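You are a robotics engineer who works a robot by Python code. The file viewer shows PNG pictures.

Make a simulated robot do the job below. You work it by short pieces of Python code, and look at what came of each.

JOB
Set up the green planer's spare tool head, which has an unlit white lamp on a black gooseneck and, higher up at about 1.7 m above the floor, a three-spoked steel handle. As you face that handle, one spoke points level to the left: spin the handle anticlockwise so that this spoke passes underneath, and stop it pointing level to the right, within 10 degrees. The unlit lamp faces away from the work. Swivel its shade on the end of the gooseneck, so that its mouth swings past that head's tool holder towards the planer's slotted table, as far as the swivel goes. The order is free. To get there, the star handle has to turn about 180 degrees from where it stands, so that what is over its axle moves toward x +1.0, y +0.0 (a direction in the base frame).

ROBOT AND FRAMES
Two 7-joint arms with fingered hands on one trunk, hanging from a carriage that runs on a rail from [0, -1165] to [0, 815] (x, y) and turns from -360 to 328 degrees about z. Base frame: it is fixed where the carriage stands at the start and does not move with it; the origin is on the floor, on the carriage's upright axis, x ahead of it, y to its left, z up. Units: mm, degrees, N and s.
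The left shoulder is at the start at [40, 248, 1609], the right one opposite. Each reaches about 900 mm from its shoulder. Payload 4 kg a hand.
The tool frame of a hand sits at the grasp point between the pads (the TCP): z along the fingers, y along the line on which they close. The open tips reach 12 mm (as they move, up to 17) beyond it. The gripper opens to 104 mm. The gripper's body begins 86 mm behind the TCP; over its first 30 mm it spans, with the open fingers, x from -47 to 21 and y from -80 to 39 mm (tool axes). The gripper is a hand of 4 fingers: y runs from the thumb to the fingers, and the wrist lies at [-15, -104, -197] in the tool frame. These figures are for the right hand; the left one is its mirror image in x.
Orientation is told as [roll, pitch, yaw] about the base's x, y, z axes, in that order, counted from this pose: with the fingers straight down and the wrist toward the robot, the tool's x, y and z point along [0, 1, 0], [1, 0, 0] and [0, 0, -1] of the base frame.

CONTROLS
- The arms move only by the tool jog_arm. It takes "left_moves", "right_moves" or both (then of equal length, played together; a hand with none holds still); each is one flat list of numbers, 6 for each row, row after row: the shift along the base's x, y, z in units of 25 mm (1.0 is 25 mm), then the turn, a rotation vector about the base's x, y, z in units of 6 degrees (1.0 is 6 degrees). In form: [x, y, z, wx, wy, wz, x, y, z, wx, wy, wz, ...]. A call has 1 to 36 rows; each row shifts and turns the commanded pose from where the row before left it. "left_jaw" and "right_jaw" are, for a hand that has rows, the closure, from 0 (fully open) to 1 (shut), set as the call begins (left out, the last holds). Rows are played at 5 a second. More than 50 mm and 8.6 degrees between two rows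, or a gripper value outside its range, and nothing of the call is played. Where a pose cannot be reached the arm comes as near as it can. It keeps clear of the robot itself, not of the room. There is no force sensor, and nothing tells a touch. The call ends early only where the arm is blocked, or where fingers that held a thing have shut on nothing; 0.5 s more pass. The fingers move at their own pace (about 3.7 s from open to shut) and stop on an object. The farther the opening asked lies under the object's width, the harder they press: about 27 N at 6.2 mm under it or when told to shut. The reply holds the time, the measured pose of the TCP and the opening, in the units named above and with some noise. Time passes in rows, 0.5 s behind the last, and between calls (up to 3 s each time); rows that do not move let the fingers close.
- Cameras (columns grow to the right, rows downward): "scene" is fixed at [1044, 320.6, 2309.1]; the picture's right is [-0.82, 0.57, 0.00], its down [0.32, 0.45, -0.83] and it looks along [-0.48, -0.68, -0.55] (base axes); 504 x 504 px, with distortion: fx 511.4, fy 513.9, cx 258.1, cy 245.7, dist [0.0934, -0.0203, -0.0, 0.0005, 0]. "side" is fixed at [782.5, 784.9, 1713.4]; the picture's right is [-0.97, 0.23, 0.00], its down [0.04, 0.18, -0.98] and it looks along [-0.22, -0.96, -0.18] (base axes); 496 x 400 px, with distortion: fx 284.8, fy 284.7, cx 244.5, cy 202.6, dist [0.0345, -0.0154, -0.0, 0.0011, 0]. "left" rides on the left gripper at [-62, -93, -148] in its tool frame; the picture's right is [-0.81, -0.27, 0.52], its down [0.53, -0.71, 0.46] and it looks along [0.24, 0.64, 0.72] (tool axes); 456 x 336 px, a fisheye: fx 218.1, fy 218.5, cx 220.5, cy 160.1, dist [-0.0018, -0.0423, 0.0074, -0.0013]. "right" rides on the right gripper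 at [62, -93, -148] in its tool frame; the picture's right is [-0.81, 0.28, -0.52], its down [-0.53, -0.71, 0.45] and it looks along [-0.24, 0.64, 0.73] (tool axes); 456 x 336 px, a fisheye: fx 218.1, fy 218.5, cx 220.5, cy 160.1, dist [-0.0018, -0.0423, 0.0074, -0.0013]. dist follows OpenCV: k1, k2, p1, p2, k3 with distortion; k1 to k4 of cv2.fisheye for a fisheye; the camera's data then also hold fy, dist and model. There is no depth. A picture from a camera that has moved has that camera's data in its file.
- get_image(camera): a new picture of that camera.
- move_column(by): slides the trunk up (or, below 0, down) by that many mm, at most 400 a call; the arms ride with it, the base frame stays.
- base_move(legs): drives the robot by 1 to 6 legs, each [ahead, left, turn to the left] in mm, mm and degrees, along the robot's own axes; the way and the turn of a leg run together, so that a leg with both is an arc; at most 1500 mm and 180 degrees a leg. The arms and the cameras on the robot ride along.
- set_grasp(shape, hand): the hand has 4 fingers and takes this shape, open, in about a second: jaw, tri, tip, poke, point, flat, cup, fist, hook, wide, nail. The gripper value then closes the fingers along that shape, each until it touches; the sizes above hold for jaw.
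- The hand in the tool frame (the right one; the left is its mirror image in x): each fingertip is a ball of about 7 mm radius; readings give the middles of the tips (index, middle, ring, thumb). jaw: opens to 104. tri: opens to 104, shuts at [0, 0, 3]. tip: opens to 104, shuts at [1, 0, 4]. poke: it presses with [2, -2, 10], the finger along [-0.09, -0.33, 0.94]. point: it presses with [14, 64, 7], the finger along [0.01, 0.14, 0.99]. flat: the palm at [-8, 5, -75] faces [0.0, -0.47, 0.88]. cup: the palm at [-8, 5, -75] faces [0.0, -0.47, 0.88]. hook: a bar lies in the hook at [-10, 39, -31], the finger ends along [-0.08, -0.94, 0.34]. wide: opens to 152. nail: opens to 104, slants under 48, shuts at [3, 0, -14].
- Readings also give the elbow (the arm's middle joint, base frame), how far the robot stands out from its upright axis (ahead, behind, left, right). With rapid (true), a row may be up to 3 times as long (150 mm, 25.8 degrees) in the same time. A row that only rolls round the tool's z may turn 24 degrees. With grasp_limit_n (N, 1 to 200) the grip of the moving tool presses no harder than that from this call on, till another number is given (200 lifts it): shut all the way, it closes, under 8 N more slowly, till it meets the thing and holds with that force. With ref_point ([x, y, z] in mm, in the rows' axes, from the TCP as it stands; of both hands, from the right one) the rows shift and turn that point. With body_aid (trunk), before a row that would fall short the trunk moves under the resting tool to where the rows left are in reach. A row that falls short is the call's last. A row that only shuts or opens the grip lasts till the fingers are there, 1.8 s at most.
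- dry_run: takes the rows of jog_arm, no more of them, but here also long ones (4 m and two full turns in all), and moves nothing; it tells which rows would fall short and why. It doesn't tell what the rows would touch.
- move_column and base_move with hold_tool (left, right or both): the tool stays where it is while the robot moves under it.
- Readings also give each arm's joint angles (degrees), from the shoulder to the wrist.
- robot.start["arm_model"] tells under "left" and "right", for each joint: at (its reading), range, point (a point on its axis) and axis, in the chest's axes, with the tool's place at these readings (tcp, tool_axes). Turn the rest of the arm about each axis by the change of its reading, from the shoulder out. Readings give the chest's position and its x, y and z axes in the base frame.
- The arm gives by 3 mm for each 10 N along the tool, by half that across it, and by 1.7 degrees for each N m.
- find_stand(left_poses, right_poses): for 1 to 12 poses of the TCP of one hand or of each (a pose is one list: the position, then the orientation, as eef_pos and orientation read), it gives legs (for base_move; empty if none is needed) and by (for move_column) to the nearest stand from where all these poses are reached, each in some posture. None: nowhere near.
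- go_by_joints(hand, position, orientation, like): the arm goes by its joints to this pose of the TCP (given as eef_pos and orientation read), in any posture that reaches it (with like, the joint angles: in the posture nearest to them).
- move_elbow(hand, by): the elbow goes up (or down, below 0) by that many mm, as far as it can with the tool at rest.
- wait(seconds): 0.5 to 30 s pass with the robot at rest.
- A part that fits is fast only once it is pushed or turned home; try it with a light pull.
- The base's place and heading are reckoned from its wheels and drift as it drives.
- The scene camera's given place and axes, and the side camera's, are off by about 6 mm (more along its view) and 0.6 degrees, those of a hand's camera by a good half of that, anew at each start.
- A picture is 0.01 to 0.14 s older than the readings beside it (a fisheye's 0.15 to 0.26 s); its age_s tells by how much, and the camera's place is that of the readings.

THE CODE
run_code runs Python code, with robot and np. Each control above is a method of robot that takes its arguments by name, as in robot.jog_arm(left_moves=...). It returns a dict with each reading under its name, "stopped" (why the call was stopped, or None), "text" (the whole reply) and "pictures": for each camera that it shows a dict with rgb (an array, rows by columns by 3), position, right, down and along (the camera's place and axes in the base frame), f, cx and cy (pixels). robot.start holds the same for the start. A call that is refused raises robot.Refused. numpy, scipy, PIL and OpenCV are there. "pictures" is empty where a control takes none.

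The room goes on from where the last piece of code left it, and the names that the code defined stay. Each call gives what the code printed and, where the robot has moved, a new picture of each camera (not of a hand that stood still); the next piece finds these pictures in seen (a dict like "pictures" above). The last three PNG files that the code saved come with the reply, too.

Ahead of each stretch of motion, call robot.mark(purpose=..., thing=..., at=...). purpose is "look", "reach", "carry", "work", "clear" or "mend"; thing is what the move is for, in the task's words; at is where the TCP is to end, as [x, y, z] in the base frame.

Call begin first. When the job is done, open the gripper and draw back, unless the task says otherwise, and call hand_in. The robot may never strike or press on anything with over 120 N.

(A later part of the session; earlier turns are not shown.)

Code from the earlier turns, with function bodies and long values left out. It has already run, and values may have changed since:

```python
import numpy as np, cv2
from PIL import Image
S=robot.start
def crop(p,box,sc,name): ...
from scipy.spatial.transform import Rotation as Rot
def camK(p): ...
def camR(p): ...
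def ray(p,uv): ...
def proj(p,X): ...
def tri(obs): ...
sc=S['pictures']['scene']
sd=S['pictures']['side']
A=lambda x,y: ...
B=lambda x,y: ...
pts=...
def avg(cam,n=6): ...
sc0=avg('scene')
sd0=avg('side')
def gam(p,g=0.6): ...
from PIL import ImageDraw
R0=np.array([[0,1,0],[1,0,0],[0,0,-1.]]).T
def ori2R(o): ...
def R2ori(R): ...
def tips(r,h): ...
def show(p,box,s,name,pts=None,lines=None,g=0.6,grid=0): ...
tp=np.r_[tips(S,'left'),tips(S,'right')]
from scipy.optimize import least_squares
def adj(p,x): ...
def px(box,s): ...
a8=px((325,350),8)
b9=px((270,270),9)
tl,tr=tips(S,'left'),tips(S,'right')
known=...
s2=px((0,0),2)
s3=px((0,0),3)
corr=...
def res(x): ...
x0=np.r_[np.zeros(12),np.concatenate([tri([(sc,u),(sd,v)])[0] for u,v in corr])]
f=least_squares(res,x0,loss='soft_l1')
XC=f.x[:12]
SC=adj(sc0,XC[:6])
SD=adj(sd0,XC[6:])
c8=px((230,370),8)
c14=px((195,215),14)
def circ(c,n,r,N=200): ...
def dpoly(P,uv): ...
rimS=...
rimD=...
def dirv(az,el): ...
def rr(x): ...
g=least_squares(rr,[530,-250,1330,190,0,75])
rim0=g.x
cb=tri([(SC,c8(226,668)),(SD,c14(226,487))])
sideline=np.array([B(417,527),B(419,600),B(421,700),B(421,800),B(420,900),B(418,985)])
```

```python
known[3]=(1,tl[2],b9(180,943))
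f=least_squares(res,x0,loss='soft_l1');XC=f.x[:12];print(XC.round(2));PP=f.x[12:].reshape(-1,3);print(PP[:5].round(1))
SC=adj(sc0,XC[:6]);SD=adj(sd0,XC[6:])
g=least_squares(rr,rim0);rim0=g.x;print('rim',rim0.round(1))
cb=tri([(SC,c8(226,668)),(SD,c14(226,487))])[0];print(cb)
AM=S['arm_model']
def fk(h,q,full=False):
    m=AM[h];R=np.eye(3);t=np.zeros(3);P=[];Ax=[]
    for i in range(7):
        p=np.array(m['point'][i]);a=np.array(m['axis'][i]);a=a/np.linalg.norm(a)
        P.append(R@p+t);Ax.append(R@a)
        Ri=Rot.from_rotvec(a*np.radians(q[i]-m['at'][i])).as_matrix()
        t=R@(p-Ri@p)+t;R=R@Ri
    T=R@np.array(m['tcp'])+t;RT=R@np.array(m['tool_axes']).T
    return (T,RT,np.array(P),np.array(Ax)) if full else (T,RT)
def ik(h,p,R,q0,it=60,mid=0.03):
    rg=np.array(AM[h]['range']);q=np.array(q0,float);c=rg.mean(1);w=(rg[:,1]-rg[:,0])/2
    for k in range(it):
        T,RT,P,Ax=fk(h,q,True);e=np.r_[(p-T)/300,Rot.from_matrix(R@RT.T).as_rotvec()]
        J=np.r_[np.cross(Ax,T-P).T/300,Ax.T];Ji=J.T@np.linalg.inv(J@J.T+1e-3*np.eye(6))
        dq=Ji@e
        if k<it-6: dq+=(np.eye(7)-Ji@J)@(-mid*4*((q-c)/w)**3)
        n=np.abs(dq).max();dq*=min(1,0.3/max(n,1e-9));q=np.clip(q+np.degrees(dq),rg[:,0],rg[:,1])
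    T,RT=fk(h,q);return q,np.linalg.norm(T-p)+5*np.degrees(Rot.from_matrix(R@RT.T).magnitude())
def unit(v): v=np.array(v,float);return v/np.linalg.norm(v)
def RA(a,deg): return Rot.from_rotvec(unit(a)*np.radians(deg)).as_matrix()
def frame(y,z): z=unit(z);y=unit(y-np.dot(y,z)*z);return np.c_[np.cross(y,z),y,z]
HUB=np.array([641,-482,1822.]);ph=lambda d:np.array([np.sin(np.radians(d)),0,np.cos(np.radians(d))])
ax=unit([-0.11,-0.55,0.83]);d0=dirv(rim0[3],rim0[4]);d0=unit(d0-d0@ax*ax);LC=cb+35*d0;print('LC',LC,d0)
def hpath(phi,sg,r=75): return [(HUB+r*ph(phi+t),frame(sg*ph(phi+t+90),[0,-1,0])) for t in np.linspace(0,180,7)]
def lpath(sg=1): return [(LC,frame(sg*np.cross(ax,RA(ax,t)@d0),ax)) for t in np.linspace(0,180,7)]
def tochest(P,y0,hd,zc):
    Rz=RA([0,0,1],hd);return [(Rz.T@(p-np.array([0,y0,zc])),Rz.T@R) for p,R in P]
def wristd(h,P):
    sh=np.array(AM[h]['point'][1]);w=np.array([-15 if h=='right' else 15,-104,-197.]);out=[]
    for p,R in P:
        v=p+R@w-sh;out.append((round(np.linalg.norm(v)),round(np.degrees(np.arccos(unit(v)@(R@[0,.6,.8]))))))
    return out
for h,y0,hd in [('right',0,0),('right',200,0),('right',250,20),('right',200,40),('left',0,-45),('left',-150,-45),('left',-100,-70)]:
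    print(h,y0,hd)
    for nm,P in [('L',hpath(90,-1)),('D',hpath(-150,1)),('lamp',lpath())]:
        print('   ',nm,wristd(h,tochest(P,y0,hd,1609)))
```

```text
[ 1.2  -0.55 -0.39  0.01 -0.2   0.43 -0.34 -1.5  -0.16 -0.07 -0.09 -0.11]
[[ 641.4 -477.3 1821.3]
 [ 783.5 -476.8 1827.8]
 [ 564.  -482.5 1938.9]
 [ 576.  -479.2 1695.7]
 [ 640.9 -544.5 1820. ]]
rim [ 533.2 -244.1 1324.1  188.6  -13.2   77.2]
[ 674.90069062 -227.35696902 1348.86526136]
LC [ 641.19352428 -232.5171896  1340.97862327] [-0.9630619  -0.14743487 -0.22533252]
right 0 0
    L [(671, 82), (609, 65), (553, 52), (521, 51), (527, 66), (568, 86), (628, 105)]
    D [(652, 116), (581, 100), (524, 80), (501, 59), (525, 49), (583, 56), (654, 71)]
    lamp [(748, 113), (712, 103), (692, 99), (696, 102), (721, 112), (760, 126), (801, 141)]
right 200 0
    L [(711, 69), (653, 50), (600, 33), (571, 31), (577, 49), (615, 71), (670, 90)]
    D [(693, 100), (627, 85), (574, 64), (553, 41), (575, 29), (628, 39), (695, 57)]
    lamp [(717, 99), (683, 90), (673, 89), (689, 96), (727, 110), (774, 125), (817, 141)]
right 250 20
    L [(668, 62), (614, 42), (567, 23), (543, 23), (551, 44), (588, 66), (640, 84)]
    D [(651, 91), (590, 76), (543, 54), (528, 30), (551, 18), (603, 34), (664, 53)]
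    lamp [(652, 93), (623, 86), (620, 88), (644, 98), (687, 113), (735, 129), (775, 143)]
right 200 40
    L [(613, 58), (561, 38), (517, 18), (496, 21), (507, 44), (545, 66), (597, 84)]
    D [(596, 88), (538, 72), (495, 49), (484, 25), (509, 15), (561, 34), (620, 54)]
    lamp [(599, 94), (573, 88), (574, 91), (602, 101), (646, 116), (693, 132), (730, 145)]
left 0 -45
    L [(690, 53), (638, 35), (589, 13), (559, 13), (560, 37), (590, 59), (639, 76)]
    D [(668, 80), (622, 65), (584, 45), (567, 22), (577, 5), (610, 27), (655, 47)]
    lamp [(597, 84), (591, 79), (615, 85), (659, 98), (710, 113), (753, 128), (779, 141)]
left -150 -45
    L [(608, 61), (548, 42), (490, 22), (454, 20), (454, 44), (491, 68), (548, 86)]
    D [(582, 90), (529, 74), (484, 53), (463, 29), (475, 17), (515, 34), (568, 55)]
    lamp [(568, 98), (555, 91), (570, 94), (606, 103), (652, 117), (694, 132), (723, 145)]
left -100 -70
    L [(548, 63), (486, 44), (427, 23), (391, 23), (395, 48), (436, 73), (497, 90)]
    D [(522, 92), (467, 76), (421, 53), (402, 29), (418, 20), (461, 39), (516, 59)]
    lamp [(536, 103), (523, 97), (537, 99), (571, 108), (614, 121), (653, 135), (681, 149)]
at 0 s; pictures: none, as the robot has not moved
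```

```python
from scipy.spatial.transform import Slerp
def hpose(phi,sg,r,beta,hub=None):
    hub=HUB if hub is None else hub
    F=frame(sg*ph(phi+90),[0,-1,0]);return hub+r*ph(phi),F@RA([1,0,0],beta)
def lpose(t,beta,s=5):
    d=RA(ax,t)@d0;return LC+s*d,frame(np.cross(ax,d),ax)@RA([1,0,0],beta)
print(hpose(90,-1,95,37)[1]@[0,.6,.8],lpose(0,37)[1]@[0,.6,.8])
def interp(a,b,n):
    s=Slerp([0,1],Rot.from_matrix([a[1],b[1]]));return [(a[0]+(b[0]-a[0])*t,s(t).as_matrix()) for t in np.linspace(0,1,n+1)[1:]]
def rows(start,P):
    out=[];p,R=start
    for q,Q in P:
        out+=list((q-p)/25)+list(np.degrees(Rot.from_matrix(Q@R.T).as_rotvec())/6);p,R=q,Q
    return [float(v) for v in out]
def pose(r,h='right'): return np.array(r[h+'_eef_pos'],float),ori2R(r[h+'_orientation'])
def sim(h,P,q,y0,hd,zc,every=1):
    for i,(p,R) in enumerate(tochest(P,y0,hd,zc)):
        q,e=ik(h,p,R,q,it=12)
        if i%every==every-1:
            J=fk(h,q,True)[2]@RA([0,0,1],hd).T+[0,y0,zc];print('  ',i,q.round(0),round(e,1),'elbow',J[3].round(0),'wrist',J[5].round(0))
    return q
y0,hd=180,40
p0,Rr0=pose(S);st=(RA([0,0,1],hd)@p0+[0,y0,0],RA([0,0,1],hd)@Rr0);print(st[0])
for nm,phi,sg in [('L',90,-1),('U',-30,-1),('D',-150,1)]:
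    print(nm);g0=hpose(phi,sg,90,25);P=interp(st,g0,15)+[hpose(phi+t,sg,90,25) for t in np.linspace(0,180,16)[1:]]
    q=sim('right',P,S['right_joint angles'],y0,hd,1609,3)
    PL=interp((P[-1][0]+[0,150,-230],P[-1][1]),lpose(0,25),15)+[lpose(t,25) for t in np.linspace(0,180,16)[1:]]
    print(' lamp');sim('right',PL,q,y0,hd,1609-230,5)
    Pc=[(p+[0,0,1609],R) for p,R in tochest(P,y0,hd,1609)]
    r=robot.dry_run(right_moves=rows(pose(S),Pc));print(r['text'])
```

```text
[ 2.78082079e-19 -9.99997422e-01 -2.27071249e-03] [-0.11036603 -0.54717051  0.82971306]
[382.71577329 112.51691418 980.8       ]
L
   2 [-30.  94. -46. 136. -25. -74. 122.] 0.0 elbow [ 414. -222. 1599.] wrist [ 315.  -21. 1325.]
   5 [  5. 126. -74. 144.  -8. -80. 134.] 74.5 elbow [ 365. -203. 1776.] wrist [ 381.  -80. 1446.]
   8 [ 37. 143. -76. 142.  15. -77. 113.] 0.0 elbow [ 222. -242. 1807.] wrist [ 439. -102. 1566.]
   11 [ 50. 135. -63. 114.  21. -89.  91.] 0.0 elbow [ 236. -274. 1753.] wrist [ 563. -164. 1682.]
   14 [ 26. 107. -16.  56.  -4. -87.  73.] 0.0 elbow [ 381. -232. 1702.] wrist [ 716. -259. 1811.]
   17 [ 43. 111. -40.  67.   3. -85.  43.] 0.0 elbow [ 349. -255. 1698.] wrist [ 695. -259. 1769.]
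   20 [ 48. 121. -53.  81.  17. -85.  15.] 0.0 elbow [ 302. -270. 1721.] wrist [ 653. -259. 1747.]
   23 [ 49. 131. -58.  91.  29. -85. -17.] 0.0 elbow [ 254. -272. 1748.] wrist [ 607. -259. 1754.]
   26 [ 48. 138. -57.  95.  40. -88. -54.] 0.0 elbow [ 221. -265. 1772.] wrist [ 574. -259. 1787.]
   29 [ 43. 142. -52.  91.  47. -93. -92.] 0.0 elbow [ 215. -248. 1798.] wrist [ 566. -259. 1833.]
 lamp
   4 [  19.  138.  -46.  114.   46. -115.  -56.] 0.0 elbow [ 298. -197. 1602.] wrist [ 595.  -84. 1447.]
   9 [ -22.  138.  -41.  106.   56. -115.  -25.] 4.0 elbow [ 421.  -93. 1582.] wrist [ 631.  -82. 1299.]
   14 [ -65.  141.  -32.   85.   75. -115.   -9.] 8.6 elbow [ 506.   -0. 1459.] wrist [ 672.  -99. 1164.]
   19 [ -66.  146.  -36.   88.   69. -115.   49.] 15.7 elbow [ 505.   23. 1461.] wrist [ 661.  -96. 1168.]
   24 [ -66.  147.  -38.   88.   75. -115.  111.] 101.0 elbow [ 505.   28. 1463.] wrist [ 663. -107. 1178.]
   29 [ -66.  147.  -39.   85.   88. -115.  172.] 152.6 elbow [ 505.   28. 1464.] wrist [ 681. -107. 1189.]
right hand would fall short: row 5, 6, 7, 8, 9, 10, 11, 12, 13, 14, 15, 16, 17, 18 (row 5: joint 4 at its end (1 is at the shoulder); short by 44.0 mm and 6.0 degrees; another posture of the arm reaches the last pose; with body_aid the robot looks for a place from which the rows are in reach)
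right fingertips at the last pose, as now bent (base frame): [[-25.0, -878.0, 1771.0], [-13.0, -890.0, 1771.0], [3.0, -898.0, 1769.0], [12.0, -843.0, 1877.0]]
U
   2 [-17. 113. -46. 131.  35. -19.  56.] 0.0 elbow [ 427. -188. 1703.] wrist [ 436.  -30. 1387.]
   5 [-21. 147. -49. 126. -16.  34. 106.] 93.1 elbow [ 401.  -64. 1845.] wrist [ 527.  -78. 1516.]
   8 [  7. 146. -48. 110. -58.  86. 106.] 0.0 elbow [ 308. -145. 1867.] wrist [ 606. -108. 1682.]
   11 [ 13. 147. -49.  94. -87. 104.  70.] 9.6 elbow [ 288. -159. 1867.] wrist [ 630. -165. 1783.]
   14 [  16.  147.  -52.   74. -116.   88.   29.] 15.2 elbow [ 277. -169. 1863.] wrist [ 617. -260. 1885.]
   17 [   0.  146.  -55.   61. -111.   82.   -6.] 0.0 elbow [ 333. -130. 1863.] wrist [ 660. -259. 1895.]
   20 [ -12.  142.  -57.   52. -107.   75.  -39.] 0.0 elbow [ 381. -111. 1841.] wrist [ 700. -259. 1870.]
   23 [ -18.  141.  -59.   53. -108.   68.  -67.] 0.0 elbow [ 401. -102. 1828.] wrist [ 717. -259. 1827.]
   26 [ -17.  143.  -62.   63. -111.   62.  -92.] 0.0 elbow [ 396.  -97. 1835.] wrist [ 705. -259. 1781.]
   29 [ -14.  147.  -66.   76. -114.   56. -119.] 0.0 elbow [ 375.  -92. 1855.] wrist [ 669. -259. 1751.]
 lamp
   4 [ -26.  147.  -41.   87. -111.   96. -145.] 0.0 elbow [ 420.  -46. 1602.] wrist [ 714.  -85. 1411.]
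   9 [ -48.  145.  -38.   83. -104.  105. -166.] 0.0 elbow [ 478.   -8. 1529.] wrist [ 719.  -86. 1283.]
   14 [ -66.  146.  -35.   84.  -99.  111. -172.] 96.4 elbow [ 506.   23. 1461.] wrist [ 683.  -94. 1179.]
   19 [ -66.  146.  -36.   88. -110.  115. -131.] 14.6 elbow [ 505.   25. 1462.] wrist [ 662.  -96. 1169.]
   24 [ -66.  147.  -38.   88. -105.  115.  -69.] 101.3 elbow [ 505.   28. 1463.] wrist [ 663. -107. 1178.]
   29 [-66. 147. -39.  84. -91. 115.  -4.] 152.8 elbow [ 505.   28. 1464.] wrist [ 685. -107. 1192.]
every row is in reach
right fingertips at the last pose, as now bent (base frame): [[119.0, -999.0, 1765.0], [112.0, -994.0, 1780.0], [109.0, -987.0, 1796.0], [79.0, -899.0, 1717.0]]
D
   2 [-44.  83. -42. 130. -48. -81. 134.] 0.0 elbow [ 376. -245. 1550.] wrist [ 262.  -49. 1280.]
   5 [ -18.  104.  -77.  142.  -37. -114.  166.] 0.0 elbow [ 414. -217. 1655.] wrist [ 261.  -91. 1363.]
   8 [  38.  134. -110.  144.  -26. -104.  169.] 48.1 elbow [ 247. -265. 1765.] wrist [ 337. -141. 1447.]
   11 [  79.  146.  -95.  135.   -9. -101.  142.] 0.0 elbow [ 132. -302. 1656.] wrist [ 447. -168. 1568.]
   14 [ 102.  120.  -77.   94.  -20. -108.  123.] 0.0 elbow [ 276. -298. 1587.] wrist [ 598. -259. 1725.]
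   17 [ 103.  124.  -70.  101.  -22. -100.   79.] 0.0 elbow [ 253. -303. 1583.] wrist [ 550. -259. 1769.]
   20 [100. 120. -58.  97. -18. -92.  35.] 0.0 elbow [ 273. -300. 1601.] wrist [ 536. -259. 1833.]
   23 [ 91. 109. -42.  84. -15. -86.  -8.] 0.0 elbow [ 328. -279. 1630.] wrist [ 562. -259. 1892.]
   26 [ 85.  86. -15.  67. -31. -79. -54.] 0.0 elbow [ 422. -212. 1636.] wrist [ 619. -259. 1925.]
   29 [103.  71. -18.  47. -49. -74. -87.] 0.0 elbow [ 465. -151. 1663.] wrist [ 684. -259. 1919.]
 lamp
   4 [  21.   70.   22.   86.  -51. -102.  -88.] 0.0 elbow [ 436. -181. 1296.] wrist [ 700.  -83. 1510.]
   9 [ 11.  42.  36.  91. -89. -85. -93.] 0.0 elbow [ 391. -116. 1158.] wrist [ 697.  -82. 1331.]
   14 [   0.   30.   39.   85. -112.  -85.  -86.] 0.0 elbow [ 324. -104. 1107.] wrist [ 673.  -99. 1164.]
   19 [  -7.   34.   36.   88. -110.  -81.  -30.] 0.0 elbow [ 310. -140. 1119.] wrist [ 658.  -99. 1162.]
   24 [ -13.   38.   34.   89. -116.  -87.   30.] 0.0 elbow [ 303. -168. 1134.] wrist [ 651. -110. 1154.]
   29 [ -12.   39.   34.   85. -121.  -98.   90.] 0.0 elbow [ 309. -168. 1138.] wrist [ 659. -121. 1148.]
right hand would fall short: row 7, 8, 9, 10, 11, 12, 13, 14 (row 7: joint 4, 6 at its end (1 is at the shoulder); short by 33.0 mm and 6.0 degrees; another posture of the arm reaches the last pose; with body_aid the robot looks for a place from which the rows are in reach)
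right fingertips at the last pose, as now bent (base frame): [[115.0, -995.0, 1870.0], [121.0, -1001.0, 1884.0], [131.0, -1005.0, 1898.0], [79.0, -899.0, 1927.0]]
at 0 s; pictures: scene, side
```

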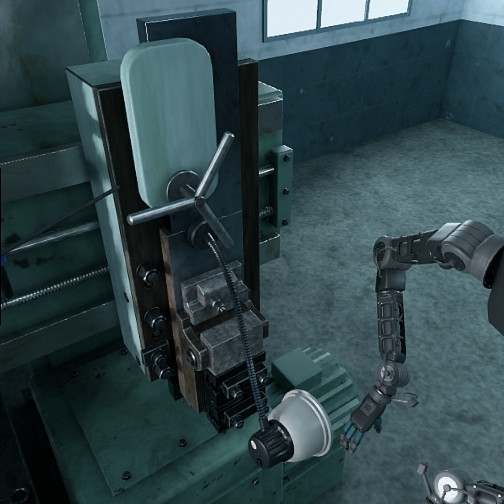

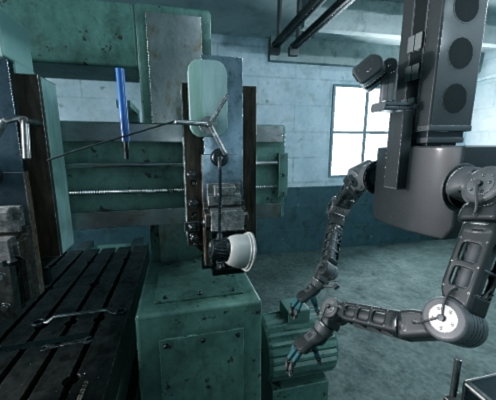

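```python
L0=avg('left',4);Rt0=avg('right',4)
show(L0,(0,0,456,336),3,'a.png',grid=50);show(Rt0,(0,0,456,336),3,'b.png',pts=np.r_[PP[[9,14,15]],[LC]],grid=50)
```

```text
at 0 s; pictures: a.png, b.png
```

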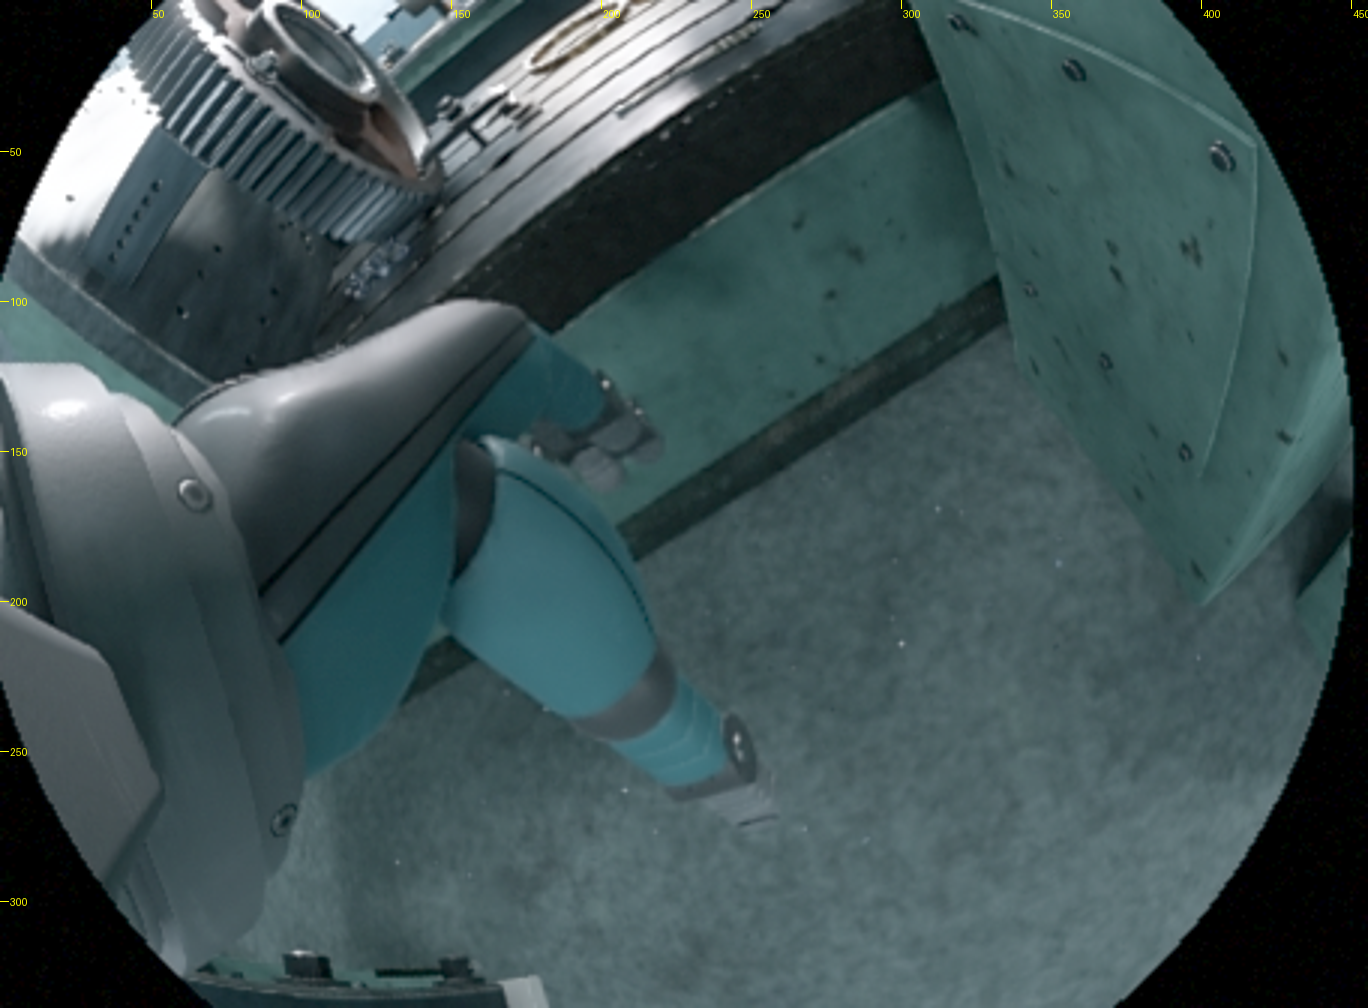

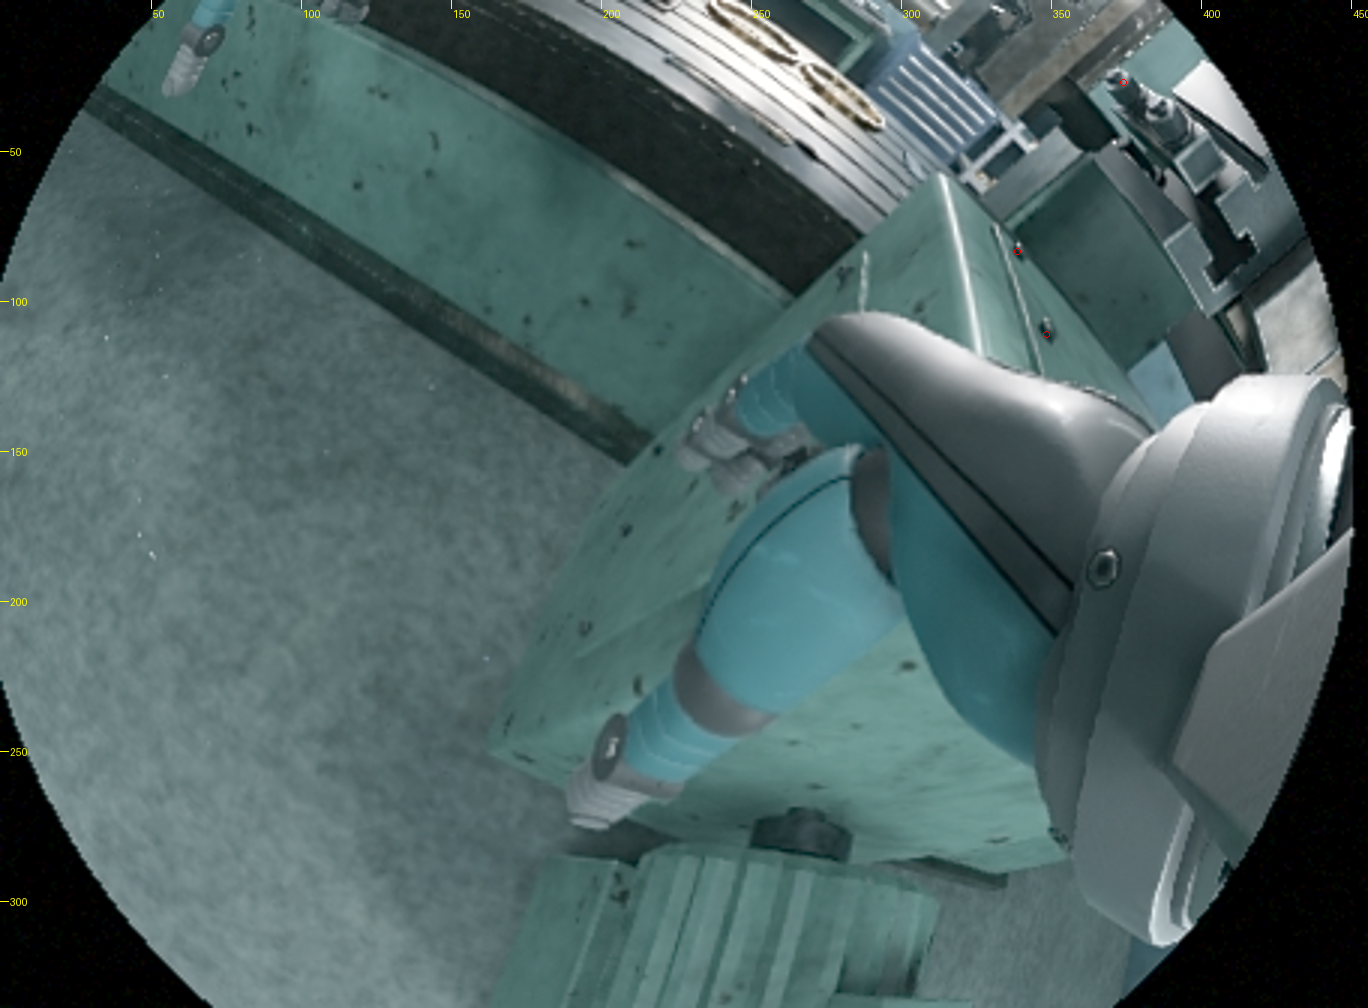

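```python
for uv in [(179,327),(166,328),(152,320),(102,319),(63,325),(182,335)]:
    o,d=ray(L0,uv);print(uv,d.round(2),[(o+d*(z-o[2])/d[2]).round(0) for z in (900,600,300,0)])
for uv in [(464,381),(457,359),(495,373),(467,398)]:
    o,d=ray(SD,uv);print(uv,[(o+d*(z-o[2])/d[2]).round(0) for z in (1300,1200,1100,1000,900,800)])
for y0,hd in [(0,-45),(-50,-55)]:
  p0,Rr0=pose(S,'left');st=(RA([0,0,1],hd)@p0+[0,y0,0],RA([0,0,1],hd)@Rr0);print('=====',y0,hd,st[0])
  for nm,phi,sg in [('L',90,-1),('D',-150,1)]:
    print(nm);g0=hpose(phi,sg,85,25);P=interp(st,g0,15)+[hpose(phi+t,sg,85,25) for t in np.linspace(0,180,16)[1:]]
    q=sim('left',P,S['left_joint angles'],y0,hd,1609,5)
    PL=interp((P[-1][0]+[0,150,-230],P[-1][1]),lpose(0,25),15)+[lpose(t,25) for t in np.linspace(0,180,16)[1:]]
    print(' lamp');sim('left',PL,q,y0,hd,1609-230,5)
```

```text
(179, 327) [-0.    0.68 -0.73] [array([294., 131., 900.]), array([294., 411., 600.]), array([293., 691., 300.]), array([293., 971.,   0.])]
(166, 328) [ 0.    0.72 -0.69] [array([295., 156., 900.]), array([296., 469., 600.]), array([297., 782., 300.]), array([ 298., 1095.,    0.])]
(152, 320) [ 0.05  0.76 -0.65] [array([311., 182., 900.]), array([333., 528., 600.]), array([354., 875., 300.]), array([ 376., 1221.,    0.])]
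(102, 319) [ 0.05  0.88 -0.47] [array([321., 343., 900.]), array([355., 900., 600.]), array([ 390., 1457.,  300.]), array([ 424., 2015.,   -0.])]
(63, 325) [-0.    0.95 -0.3 ] [array([293., 649., 900.]), array([ 292., 1607.,  600.]), array([ 290., 2566.,  300.]), array([ 288., 3524.,    0.])]
(182, 335) [-0.04  0.68 -0.73] [array([282., 130., 900.]), array([264., 408., 600.]), array([247., 687., 300.]), array([230., 965.,   0.])]
(464, 381) [array([ 294.,  429., 1300.]), array([ 176.,  343., 1200.]), array([  57.,  258., 1100.]), array([ -61.,  172., 1000.]), array([-179.,   86.,  900.]), array([-297.,    1.,  800.])]
(457, 359) [array([ 254.,  382., 1300.]), array([ 127.,  284., 1200.]), array([-1.00e+00,  1.87e+02,  1.10e+03]), array([-129.,   90., 1000.]), array([-256.,   -7.,  900.]), array([-384., -105.,  800.])]
(495, 373) [array([ 220.,  427., 1300.]), array([  84.,  341., 1200.]), array([ -53.,  254., 1100.]), array([-189.,  168., 1000.]), array([-325.,   82.,  900.]), array([-461.,   -5.,  800.])]
(467, 398) [array([ 323.,  459., 1300.]), array([ 212.,  381., 1200.]), array([ 101.,  302., 1100.]), array([ -10.,  224., 1000.]), array([-121.,  146.,  900.]), array([-232.,   67.,  800.])]
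===== 0 -45 [ 258.87179259 -289.5602269   981.1       ]
L
   4 [ 31.  35. -58. 113.   1. -57.  60.] 0.0 elbow [ 431.  150. 1376.] wrist [ 355. -193. 1405.]
   9 [ 60.  42. -50.  99.  44. -33.  30.] 0.0 elbow [ 509.  125. 1497.] wrist [ 538. -207. 1610.]
   14 [102.   8. -21.   8. 109. -50. -74.] 35.9 elbow [ 446.  -48. 1707.] wrist [ 714. -257. 1799.]
   19 [  87.   35.  -51.   85.   50.  -65. -172.] 617.8 elbow [ 520.   68. 1614.] wrist [ 543. -216. 1822.]
   24 [ 124.   33. -123.   76.  -25.    1.  -95.] 0.0 elbow [ 487.   81. 1756.] wrist [ 581. -259. 1741.]
   29 [ 133.   29. -123.   75.  -19.   17.  -34.] 0.0 elbow [ 459.   83. 1801.] wrist [ 541. -259. 1833.]
 lamp
   4 [ 86.  70. -75. 110. -43.   5. -49.] 0.0 elbow [ 511.  256. 1377.] wrist [ 569.  -85. 1445.]
   9 [ 24.  38. -10. 103. -42.  25. -92.] 0.0 elbow [ 434.  192. 1153.] wrist [ 603.  -85. 1294.]
   14 [  22.   12.    7.   81.  -37.   58. -120.] 0.0 elbow [ 359.   95. 1097.] wrist [ 644. -104. 1158.]
   19 [  30.   -6.   28.   76.  -55.   65. -172.] 10.4 elbow [3.210e+02 1.000e+00 1.112e+03] wrist [ 650. -123. 1146.]
   24 [  56.  -18.   72.   63.  -84.   95. -172.] 328.2 elbow [ 346.  -93. 1211.] wrist [ 689. -134. 1141.]
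   29 [  65.   -1.   76.   37.  -88.  107. -172.] 701.5 elbow [ 433.  -45. 1250.] wrist [ 765. -128. 1163.]
D
   4 [ 30.  29. -67. 112. -16. -64.  50.] 0.0 elbow [ 409.  129. 1356.] wrist [ 283. -200. 1373.]
   9 [ 55.  41. -58. 113.  13. -38.  17.] 0.0 elbow [ 498.  124. 1472.] wrist [ 427. -211. 1556.]
   14 [ 121.   32. -120.   67.   42.   28.   17.] 0.0 elbow [ 490.   70. 1744.] wrist [ 616. -259. 1756.]
   19 [ 119.   34. -105.   72.   41.    8.   73.] 0.0 elbow [ 493.   78. 1742.] wrist [ 571. -259. 1811.]
   24 [ 137.   20. -138.   56.   52.   15.  149.] 0.0 elbow [ 431.   48. 1820.] wrist [ 596. -259. 1877.]
   29 [ 135.    9. -147.   41.   59.   27.  172.] 354.0 elbow [ 404.   -2. 1819.] wrist [ 595. -285. 1907.]
 lamp
   4 [ 143.   49. -147.   86.   71.   35.  172.] 120.4 elbow [ 480.  202. 1542.] wrist [ 663.  -98. 1508.]
   9 [ 107.   61. -123.   89.   70.   50.  172.] 36.8 elbow [ 520.  216. 1416.] wrist [ 670.  -88. 1315.]
   14 [  78.   55. -108.   81.   71.   76.  172.] 51.3 elbow [ 524.  181. 1326.] wrist [ 644. -104. 1157.]
   19 [ 54.  51. -72.  76.  63.  70. 125.] 0.0 elbow [ 502.  180. 1253.] wrist [ 650. -123. 1146.]
   24 [ 43.  43. -49.  69.  48.  74.  75.] 0.0 elbow [ 480.  161. 1207.] wrist [ 671. -129. 1145.]
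   29 [ 36.  38. -32.  68.  27.  79.  27.] 0.0 elbow [ 462.  154. 1180.] wrist [ 688. -117. 1155.]
===== -50 -55 [ 204.65734266 -380.11377144  981.1       ]
L
   4 [ 26.  44. -56. 121.  -1. -58.  64.] 0.0 elbow [ 469.   78. 1392.] wrist [ 335. -248. 1405.]
   9 [ 50.  63. -43. 113.  44. -30.  38.] 0.0 elbow [ 537.  104. 1520.] wrist [ 531. -237. 1611.]
   14 [ 84.  36. -25.  50. 104. -47. -47.] 0.0 elbow [ 529.  -60. 1610.] wrist [ 741. -259. 1811.]
   19 [ 63.  42. -21.  77.  79. -36.  39.] 0.0 elbow [ 532.  -16. 1523.] wrist [ 681. -259. 1730.]
   24 [ 55.  34. -13.  97.  54. -57. 118.] 0.0 elbow [ 510.  -35. 1478.] wrist [ 581. -259. 1741.]
   29 [ 66.  12.   1.  95.  46. -87. 169.] 0.0 elbow [ 455. -150. 1509.] wrist [ 541. -259. 1833.]
 lamp
   4 [ 31.  16.  28. 123.  70. -76. 153.] 0.0 elbow [ 418.  -29. 1131.] wrist [ 569.  -85. 1445.]
   9 [ 13.  12.  32. 116. 100. -55. 114.] 0.0 elbow [ 348.   30. 1078.] wrist [ 603.  -85. 1294.]
   14 [ 15.   3.  37.  96. 124. -69.  78.] 0.0 elbow [ 315.   -8. 1073.] wrist [ 644. -104. 1158.]
   19 [ 23.  -5.  45.  91. 121. -69.  18.] 0.0 elbow [ 306.  -65. 1089.] wrist [ 649. -123. 1146.]
   24 [ 31.  -7.  53.  86. 125. -78. -42.] 0.0 elbow [ 321. -100. 1111.] wrist [ 671. -129. 1145.]
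   29 [ 35.  -5.  57.  84. 127. -90. -98.] 0.0 elbow [ 336. -107. 1121.] wrist [ 688. -117. 1155.]
D
   4 [ 26.  37. -65. 120. -16. -67.  51.] 0.0 elbow [ 443.   49. 1366.] wrist [ 264. -255. 1377.]
   9 [ 46.  59. -51. 126.  13. -39.  22.] 0.0 elbow [ 530.   88. 1493.] wrist [ 419. -240. 1560.]
   14 [ 77.  56. -48.  89. 118. -29. -92.] 0.0 elbow [ 551.   41. 1583.] wrist [ 616. -259. 1756.]
   19 [ 83.  53. -47.  93.  82. -25.   4.] 0.0 elbow [ 550.   25. 1602.] wrist [ 571. -259. 1811.]
   24 [ 86.  43. -36.  80.  68. -43.  64.] 0.0 elbow [ 540.  -28. 1617.] wrist [ 596. -259. 1877.]
   29 [ 88.  35. -27.  62.  70. -59. 105.] 0.0 elbow [ 527.  -64. 1629.] wrist [ 666. -259. 1888.]
 lamp
   4 [ 35.  49.  14.  99.  97. -51. 105.] 0.0 elbow [ 512.   84. 1225.] wrist [ 677.  -87. 1486.]
   9 [ 20.  22.  30. 102. 109. -57.  90.] 0.0 elbow [ 409.   33. 1111.] wrist [ 670.  -87. 1315.]
   14 [ 15.   3.  37.  96. 125. -69.  78.] 0.0 elbow [ 315.   -7. 1073.] wrist [ 644. -104. 1158.]
   19 [ 23.  -5.  45.  91. 121. -69.  18.] 0.0 elbow [ 306.  -65. 1089.] wrist [ 649. -123. 1146.]
   24 [ 31.  -7.  53.  86. 125. -78. -42.] 0.0 elbow [ 321. -100. 1111.] wrist [ 671. -129. 1145.]
   29 [ 35.  -5.  57.  84. 127. -90. -98.] 0.0 elbow [ 336. -107. 1121.] wrist [ 688. -117. 1155.]
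at 0 s; pictures: none, as the robot has not moved
```

```python
HUB=np.array([641.2,-482,1820.8]);PH0=-2.8
neck=np.array([[590,-560,1680],[597,-501,1671],[604,-454,1655],[609,-418,1620],[615,-382,1564],[622,-344,1503],[629,-306,1444],[636,-271,1396],[641,-240,1350.]])
def segd(P,L):
    out=np.full(len(P),1e9)
    for a,b in zip(L[:-1],L[1:]):
        d=b-a;t=np.clip((P-a)@d/(d@d),0,1);out=np.minimum(out,np.linalg.norm(P-a-t[:,None]*d,axis=1))
    return out
def boxd(P,lo,hi): return np.linalg.norm(np.maximum(0,np.maximum(np.array(lo)-P,P-np.array(hi))),axis=1)
def body(q,hd,zc,w=52,y0=0):
    T,RT,J,_=fk('left',q,True);Rz=RA([0,0,1],hd);o=np.array([0,y0,zc]);T=Rz@T+o;RT=Rz@RT;J=J@Rz.T+o
    h=w/2+7;Hs=[([x,h,3],9) for x in(-6,11,28)]+[([0,-h,3],9)]+[([x,h*.6+25,-35],11) for x in(-12,11,36)]+[([0,-h*.6-15,-40],13),([0,-35,-80],20)]+[([x,y,z],26) for x in(0,24) for y,z in[(15,-85),(-20,-110)]]+[([15,-55,-135],36),([-62,-93,-148],25),([-20,-80,-150],12)]
    P=[T+RT@np.array(p,float) for p,r in Hs];r=[r for p,r in Hs]
    for t in np.linspace(0,1,7): P+=[J[5]+(J[3]-J[5])*t,J[3]+(J[1]-J[3])*t];r+=[50+15*t,65]
    return np.array(P),np.array(r)
def clear(q,hd,zc,w=52,lt=0,ht=0):
    P,r=body(q,hd,zc,w);d=RA(ax,lt)@d0
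    s=(P-LC)@d;rho=np.linalg.norm(P-LC-s[:,None]*d,axis=1);Q=np.c_[s,rho]
    return dict(neck=(segd(P,neck)-r-8).min(),shade=(segd(Q,np.array([[25,0],[25,46],[45,60],[95,70],[108,78],[108,0.]]))-r).min(),cap=(segd(Q,np.array([[-36,0],[-36,33],[22,41.]]))-r).min(),
      head=(np.minimum.reduce([boxd(P,[390,-800,1200],[750,-545,2130]),boxd(P,[470,-600,1160],[670,-405,1350]),boxd(P,[470,-600,1350],[670,-455,1570]),boxd(P,[480,-1500,0],[1000,-440,1000])])-r).min(),
      star=min((segd(P,np.array([HUB,HUB+140*ph(PH0+ht+k)]))-r-10).min() for k in(90,-30,210)))
def check(P,q,hd,zc,every=3,**kw):
    for i,(p,R) in enumerate(tochest(P,0,hd,zc)):
        q,e=ik('left',p,R,q,it=12)
        if i%every==every-1 or i==len(P)-1: print(i,P[i][0].round(0),q.round(0),round(e,1),{k:int(v) for k,v in clear(q,hd,zc,**kw).items()})
    return q
def ease(n,a=0.2):
    t=(np.arange(n)+.5)/n;v=np.minimum(1,np.minimum(t,1-t)/a);return np.cumsum(v)/v.sum()
def bez(C,u):
    C=np.array(C,float)
    while len(C)>1: C=C[:-1]*(1-u)+C[1:]*u
    return C[0]
def flow(a,b,ctrl,n,r0=0,r1=1,acc=0.2):
    C=[a[0]]+list(ctrl)+[b[0]];us=np.linspace(0,1,300);X=np.array([bez(C,u) for u in us]);L=np.r_[0,np.cumsum(np.linalg.norm(np.diff(X,axis=0),axis=1))]
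    s=Slerp([0,1],Rot.from_matrix([a[1],b[1]]))
    return [(bez(C,np.interp(t*L[-1],L,us)),s(np.clip((t-r0)/(r1-r0),0,1)).as_matrix()) for t in ease(n,acc)]
def peak(rw): m=np.array(rw).reshape(-1,6);return len(m),np.linalg.norm(m[:,:3],axis=1).max()*25,np.linalg.norm(m[:,3:],axis=1).max()*6
hd=-65;RG=100;BH=22
p0,Rr0=pose(S,'left');st=(RA([0,0,1],hd)@p0,RA([0,0,1],hd)@Rr0)
g0=hpose(-150+PH0,1,RG,BH);pre=(g0[0]+[0,75,0],g0[1])
P1=flow(st,pre,[[250,-330,1400],[520,-280,1760]],32);print(peak(rows(st,P1)))
q=check(P1+[g0],S['left_joint angles'],hd,1609)
PT=[hpose(-150+PH0+t,1,RG,BH) for t in np.linspace(0,183,13)[1:]]
q=check(PT,q,hd,1609)
Pc=[(p+[0,0,1609],R) for p,R in tochest(P1[1::2]+[g0]+PT,0,hd,1609)]
print(robot.dry_run(left_moves=rows(pose(S,'left'),Pc))['text'])
```

```text
(32, np.float64(36.227066536802525), np.float64(3.98926659624959))
2 [ 151. -359. 1006.] [ 16.  15. -72.  86. -19. -66.  78.] 0.0 {'neck': 323, 'shade': 195, 'cap': 280, 'head': 276, 'star': 564}
5 [ 172. -353. 1079.] [ 11.  20. -66. 102. -25. -71.  66.] 0.0 {'neck': 334, 'shade': 208, 'cap': 290, 'head': 241, 'star': 571}
8 [ 208. -345. 1181.] [  8.  28. -61. 121. -28. -75.  52.] 0.0 {'neck': 331, 'shade': 206, 'cap': 288, 'head': 217, 'star': 543}
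11 [ 250. -337. 1281.] [  7.  35. -54. 137. -26. -75.  38.] 0.0 {'neck': 319, 'shade': 195, 'cap': 276, 'head': 187, 'star': 459}
14 [ 297. -330. 1379.] [  9.  46. -44. 144. -15. -73.  29.] 65.3 {'neck': 282, 'shade': 174, 'cap': 250, 'head': 124, 'star': 375}
17 [ 350. -326. 1474.] [ 10.  69. -24. 144.   3. -61.  32.] 172.3 {'neck': 144, 'shade': 71, 'cap': 163, 'head': 80, 'star': 248}
20 [ 409. -325. 1565.] [ 24. 107. -22. 144.   3. -34.  61.] 119.2 {'neck': 110, 'shade': 171, 'cap': 221, 'head': 87, 'star': 149}
23 [ 475. -333. 1650.] [ 40. 110. -30. 139.   1. -10.  59.] 0.0 {'neck': 131, 'shade': 227, 'cap': 281, 'head': 128, 'star': 144}
26 [ 548. -360. 1718.] [ 31. 103. -17. 119.  -3.   9.  54.] 0.0 {'neck': 96, 'shade': 250, 'cap': 275, 'head': 157, 'star': 101}
29 [ 589. -398. 1733.] [-13. 100.  26. 104.   3.  19.  40.] 0.0 {'neck': 75, 'shade': 251, 'cap': 266, 'head': 122, 'star': 58}
32 [ 595. -482. 1732.] [-39. 115.  44.  91.  34.  21.  13.] 0.0 {'neck': 41, 'shade': 255, 'cap': 270, 'head': 38, 'star': 14}
2 [ 546. -482. 1791.] [-48. 112.  64.  98.  83.   4.   7.] 0.0 {'neck': 86, 'shade': 315, 'cap': 330, 'head': 38, 'star': 28}
5 [ 553. -482. 1869.] [-17. 130.  27.  93. 137.  11.  21.] 0.0 {'neck': 165, 'shade': 381, 'cap': 413, 'head': 38, 'star': -4}
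8 [ 614. -482. 1917.] [-20. 134.  28.  79. 131.  -5.  75.] 0.0 {'neck': 215, 'shade': 381, 'cap': 442, 'head': 38, 'star': -9}
11 [ 692. -482. 1907.] [-38. 128.  54.  62. 129. -29. 104.] 0.0 {'neck': 200, 'shade': 360, 'cap': 405, 'head': 38, 'star': 7}
left hand would fall short: row 7, 8, 9, 10, 11, 12, 13, 14, 15, 16, 17, 18 (row 7: joint 4 at its end (1 is at the shoulder); short by 10.0 mm and 1.0 degrees; another posture of the arm reaches the last pose; with body_aid the robot looks for a place from which the rows are in reach)
left fingertips at the last pose, as now bent (base frame): [[772.0, 457.0, 1886.0], [770.0, 449.0, 1871.0], [764.0, 444.0, 1855.0], [691.0, 388.0, 1935.0]]
at 0 s; pictures: scene, side
```

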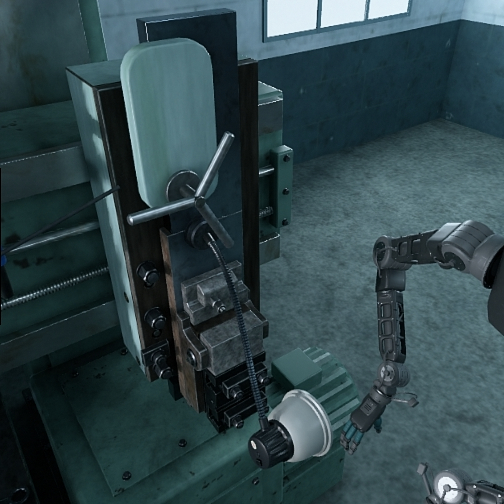

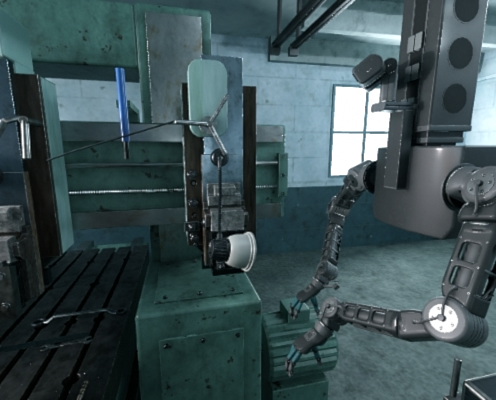

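```python
for hd,ctrl,r0 in [(-55,[[230,-440,1350],[500,-380,1750]],0.1),(-60,[[200,-470,1350],[490,-400,1760]],0.1)]:
    print('==',hd)
    st=(RA([0,0,1],hd)@p0,RA([0,0,1],hd)@Rr0)
    P1=flow(st,pre,ctrl,32,r0=r0);print(peak(rows(st,P1)))
    q=check(P1+[g0],S['left_joint angles'],hd,1609)
    q=check(PT,q,hd,1609)
    Pc=[(p+[0,0,1609],R) for p,R in tochest(P1[1::2]+[g0]+PT,0,hd,1609)]
    r=robot.dry_run(left_moves=rows(pose(S,'left'),Pc));print(r['text'])
print(r.keys())
```

```text
== -55
(32, np.float64(34.67421316835275), np.float64(4.686118191813591))
2 [ 207. -337. 1004.] [ 17.  13. -71.  84. -16. -66.  78.] 0.0 {'neck': 357, 'shade': 227, 'cap': 316, 'head': 227, 'star': 607}
5 [ 216. -354. 1075.] [ 15.  13. -64.  95. -15. -73.  67.] 0.0 {'neck': 353, 'shade': 224, 'cap': 315, 'head': 197, 'star': 570}
8 [ 238. -373. 1175.] [ 17.  16. -62. 108. -19. -78.  54.] 0.0 {'neck': 339, 'shade': 210, 'cap': 300, 'head': 174, 'star': 518}
11 [ 269. -387. 1273.] [ 20.  19. -58. 120. -19. -79.  40.] 0.0 {'neck': 317, 'shade': 189, 'cap': 278, 'head': 152, 'star': 432}
14 [ 307. -395. 1369.] [ 26.  25. -53. 128. -12. -76.  27.] 0.0 {'neck': 288, 'shade': 164, 'cap': 248, 'head': 127, 'star': 349}
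17 [ 352. -399. 1463.] [ 34.  33. -46. 133.   1. -69.  17.] 0.0 {'neck': 239, 'shade': 150, 'cap': 222, 'head': 93, 'star': 262}
20 [ 405. -400. 1553.] [ 43.  44. -39. 133.  19. -56.   7.] 0.0 {'neck': 179, 'shade': 171, 'cap': 225, 'head': 54, 'star': 184}
23 [ 465. -399. 1637.] [ 53.  57. -37. 125.  42. -37. -10.] 0.0 {'neck': 111, 'shade': 213, 'cap': 255, 'head': 79, 'star': 108}
26 [ 535. -400. 1708.] [ 67.  63. -44. 110.  89. -22. -58.] 0.0 {'neck': 69, 'shade': 234, 'cap': 268, 'head': 117, 'star': 73}
29 [ 585. -405. 1732.] [ 59.  52. -25.  96. 106. -38. -89.] 0.0 {'neck': 69, 'shade': 238, 'cap': 253, 'head': 115, 'star': 53}
32 [ 595. -482. 1732.] [ 64.  34. -22.  80.  96. -45. -97.] 0.0 {'neck': 41, 'shade': 170, 'cap': 193, 'head': 38, 'star': 14}
2 [ 546. -482. 1791.] [ 66.  32. -23.  88.  75. -35. -30.] 0.0 {'neck': 86, 'shade': 168, 'cap': 199, 'head': 38, 'star': 28}
5 [ 553. -482. 1869.] [ 74.  25. -19.  83.  52. -44.  29.] 0.0 {'neck': 165, 'shade': 167, 'cap': 202, 'head': 38, 'star': -4}
8 [ 614. -482. 1917.] [ 85.  21. -14.  67.  46. -55.  67.] 0.0 {'neck': 215, 'shade': 199, 'cap': 235, 'head': 38, 'star': -9}
11 [ 692. -482. 1907.] [ 94.  19.  -9.  47.  48. -63.  97.] 0.0 {'neck': 200, 'shade': 240, 'cap': 275, 'head': 38, 'star': 7}
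every row is in reach
left fingertips at the last pose, as now bent (base frame): [[840.0, 315.0, 1886.0], [836.0, 308.0, 1871.0], [830.0, 305.0, 1855.0], [748.0, 262.0, 1935.0]]
== -60
(32, np.float64(35.50884908846492), np.float64(4.5569346658678045))
2 [ 177. -354. 1005.] [ 17.  13. -71.  84. -16. -66.  78.] 0.0 {'neck': 340, 'shade': 213, 'cap': 297, 'head': 249, 'star': 584}
5 [ 187. -374. 1076.] [ 16.  13. -64.  95. -15. -73.  67.] 0.0 {'neck': 339, 'shade': 210, 'cap': 299, 'head': 218, 'star': 570}
8 [ 211. -395. 1178.] [ 18.  16. -61. 108. -18. -79.  54.] 0.0 {'neck': 322, 'shade': 193, 'cap': 282, 'head': 174, 'star': 523}
11 [ 244. -409. 1278.] [ 21.  19. -57. 120. -18. -80.  40.] 0.0 {'neck': 297, 'shade': 170, 'cap': 257, 'head': 149, 'star': 440}
14 [ 285. -417. 1376.] [ 27.  25. -51. 129. -11. -78.  27.] 0.0 {'neck': 265, 'shade': 143, 'cap': 224, 'head': 118, 'star': 357}
17 [ 334. -420. 1470.] [ 34.  34. -44. 134.   2. -72.  17.] 0.0 {'neck': 237, 'shade': 129, 'cap': 196, 'head': 95, 'star': 268}
20 [ 391. -419. 1561.] [ 42.  47. -36. 134.  20. -59.   7.] 0.0 {'neck': 193, 'shade': 157, 'cap': 207, 'head': 64, 'star': 188}
23 [ 456. -415. 1644.] [ 50.  60. -32. 127.  42. -39.  -9.] 0.0 {'neck': 116, 'shade': 215, 'cap': 249, 'head': 71, 'star': 109}
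26 [ 531. -409. 1713.] [ 62.  69. -38. 113.  88. -23. -54.] 0.0 {'neck': 68, 'shade': 239, 'cap': 274, 'head': 108, 'star': 69}
29 [ 585. -407. 1733.] [ 52.  59. -19. 100. 107. -36. -87.] 0.0 {'neck': 69, 'shade': 239, 'cap': 254, 'head': 113, 'star': 52}
32 [ 595. -482. 1732.] [ 59.  41. -18.  86.  96. -44. -93.] 0.0 {'neck': 41, 'shade': 166, 'cap': 186, 'head': 38, 'star': 14}
2 [ 546. -482. 1791.] [ 63.  39. -19.  93.  74. -36. -26.] 0.0 {'neck': 86, 'shade': 160, 'cap': 188, 'head': 38, 'star': 28}
5 [ 553. -482. 1869.] [ 71.  31. -15.  88.  51. -47.  31.] 0.0 {'neck': 165, 'shade': 150, 'cap': 182, 'head': 38, 'star': -4}
8 [ 614. -482. 1917.] [ 82.  26. -11.  73.  45. -59.  69.] 0.0 {'neck': 209, 'shade': 178, 'cap': 212, 'head': 38, 'star': -9}
11 [ 692. -482. 1907.] [ 90.  24.  -5.  55.  45. -68.  99.] 0.0 {'neck': 200, 'shade': 212, 'cap': 246, 'head': 38, 'star': 7}
every row is in reach
left fingertips at the last pose, as now bent (base frame): [[809.0, 387.0, 1886.0], [806.0, 380.0, 1871.0], [800.0, 376.0, 1855.0], [722.0, 326.0, 1935.0]]
dict_keys(['stopped', 'text', 'every row is in reach', 'left fingertips at the last pose, as now bent (base frame)', 'pictures'])
at 0 s; pictures: scene, side
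```

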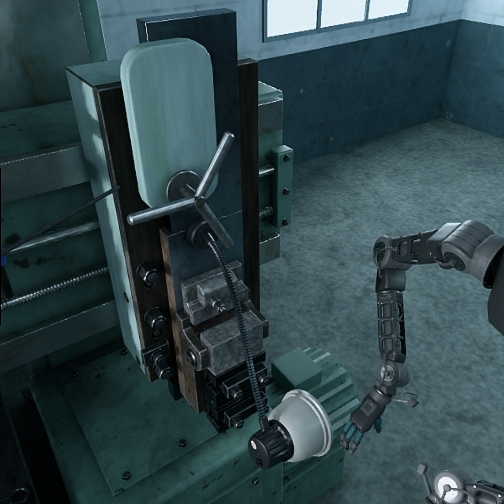

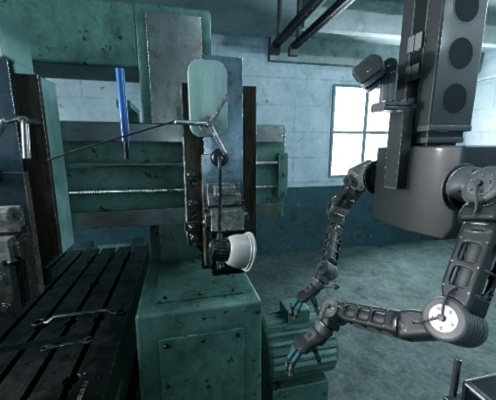

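```python
robot.mark(purpose='reach',thing='three-spoked steel handle',at=[float(v) for v in g0[0]])
r=robot.base_move(legs=[[0,0,-60]]);print(r['text'])
st=pose(r,'left');hd=r['robot x, y, heading'][2]
P1=flow(st,pre,[[200,-470,1350],[490,-400,1760]],30,r0=0.1);print(peak(rows(st,P1)))
print(robot.dry_run(left_moves=rows(st,P1))['text'],pre[0])
```

```text
t: 3.1
left_eef_pos: [176.3, -347.3, 981.5]
left_orientation: [0.1, 0.0, -59.9]
left_grip_width: 103.5
left_shape: jaw
left_fingertips: [[-6.6, 58.3, 3.0], [10.0, 59.5, 3.4], [29.1, 60.0, 0.4], [0.5, -59.1, 2.7]]
left_joint angles: [23.5, 14.2, -82.0, 80.1, -12.6, -64.9, 87.5]
left_elbow: [344.7, 0.7, 1315.0]
right_eef_pos: [-132.8, -365.5, 981.2]
right_orientation: [0.1, 0.1, -59.9]
right_grip_width: 103.7
right_shape: jaw
right_fingertips: [[6.2, 57.7, 2.9], [-10.3, 58.8, 3.6], [-27.8, 59.3, -1.1], [0.2, -59.4, 1.6]]
right_joint angles: [-23.8, 56.8, -43.7, 107.9, -29.9, -38.1, 89.8]
right_elbow: [-448.5, -237.5, 1423.7]
trunk travel left (down, up): [-731.0, 32.0]
robot x, y, heading: [0.7, -0.4, -59.9]
stands out: [464.0, 94.0, 369.0, 590.0]
chest position: [-0.5, -0.4, 1608.6]
chest axes: [[0.5004, -0.8658, 0.0], [0.8658, 0.5004, 0.0001], [-0.0001, 0.0, 1.0]]
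(30, np.float64(37.877972750259765), np.float64(4.86647959950797))
every row is in reach
left fingertips at the last pose, as now bent (base frame): [[545.0, -431.0, 1750.0], [552.0, -432.0, 1765.0], [558.0, -429.0, 1782.0], [644.0, -386.0, 1706.0]] [ 595.49020729 -407.         1731.85836267]
at 3 s; pictures: scene, right, left, side
```

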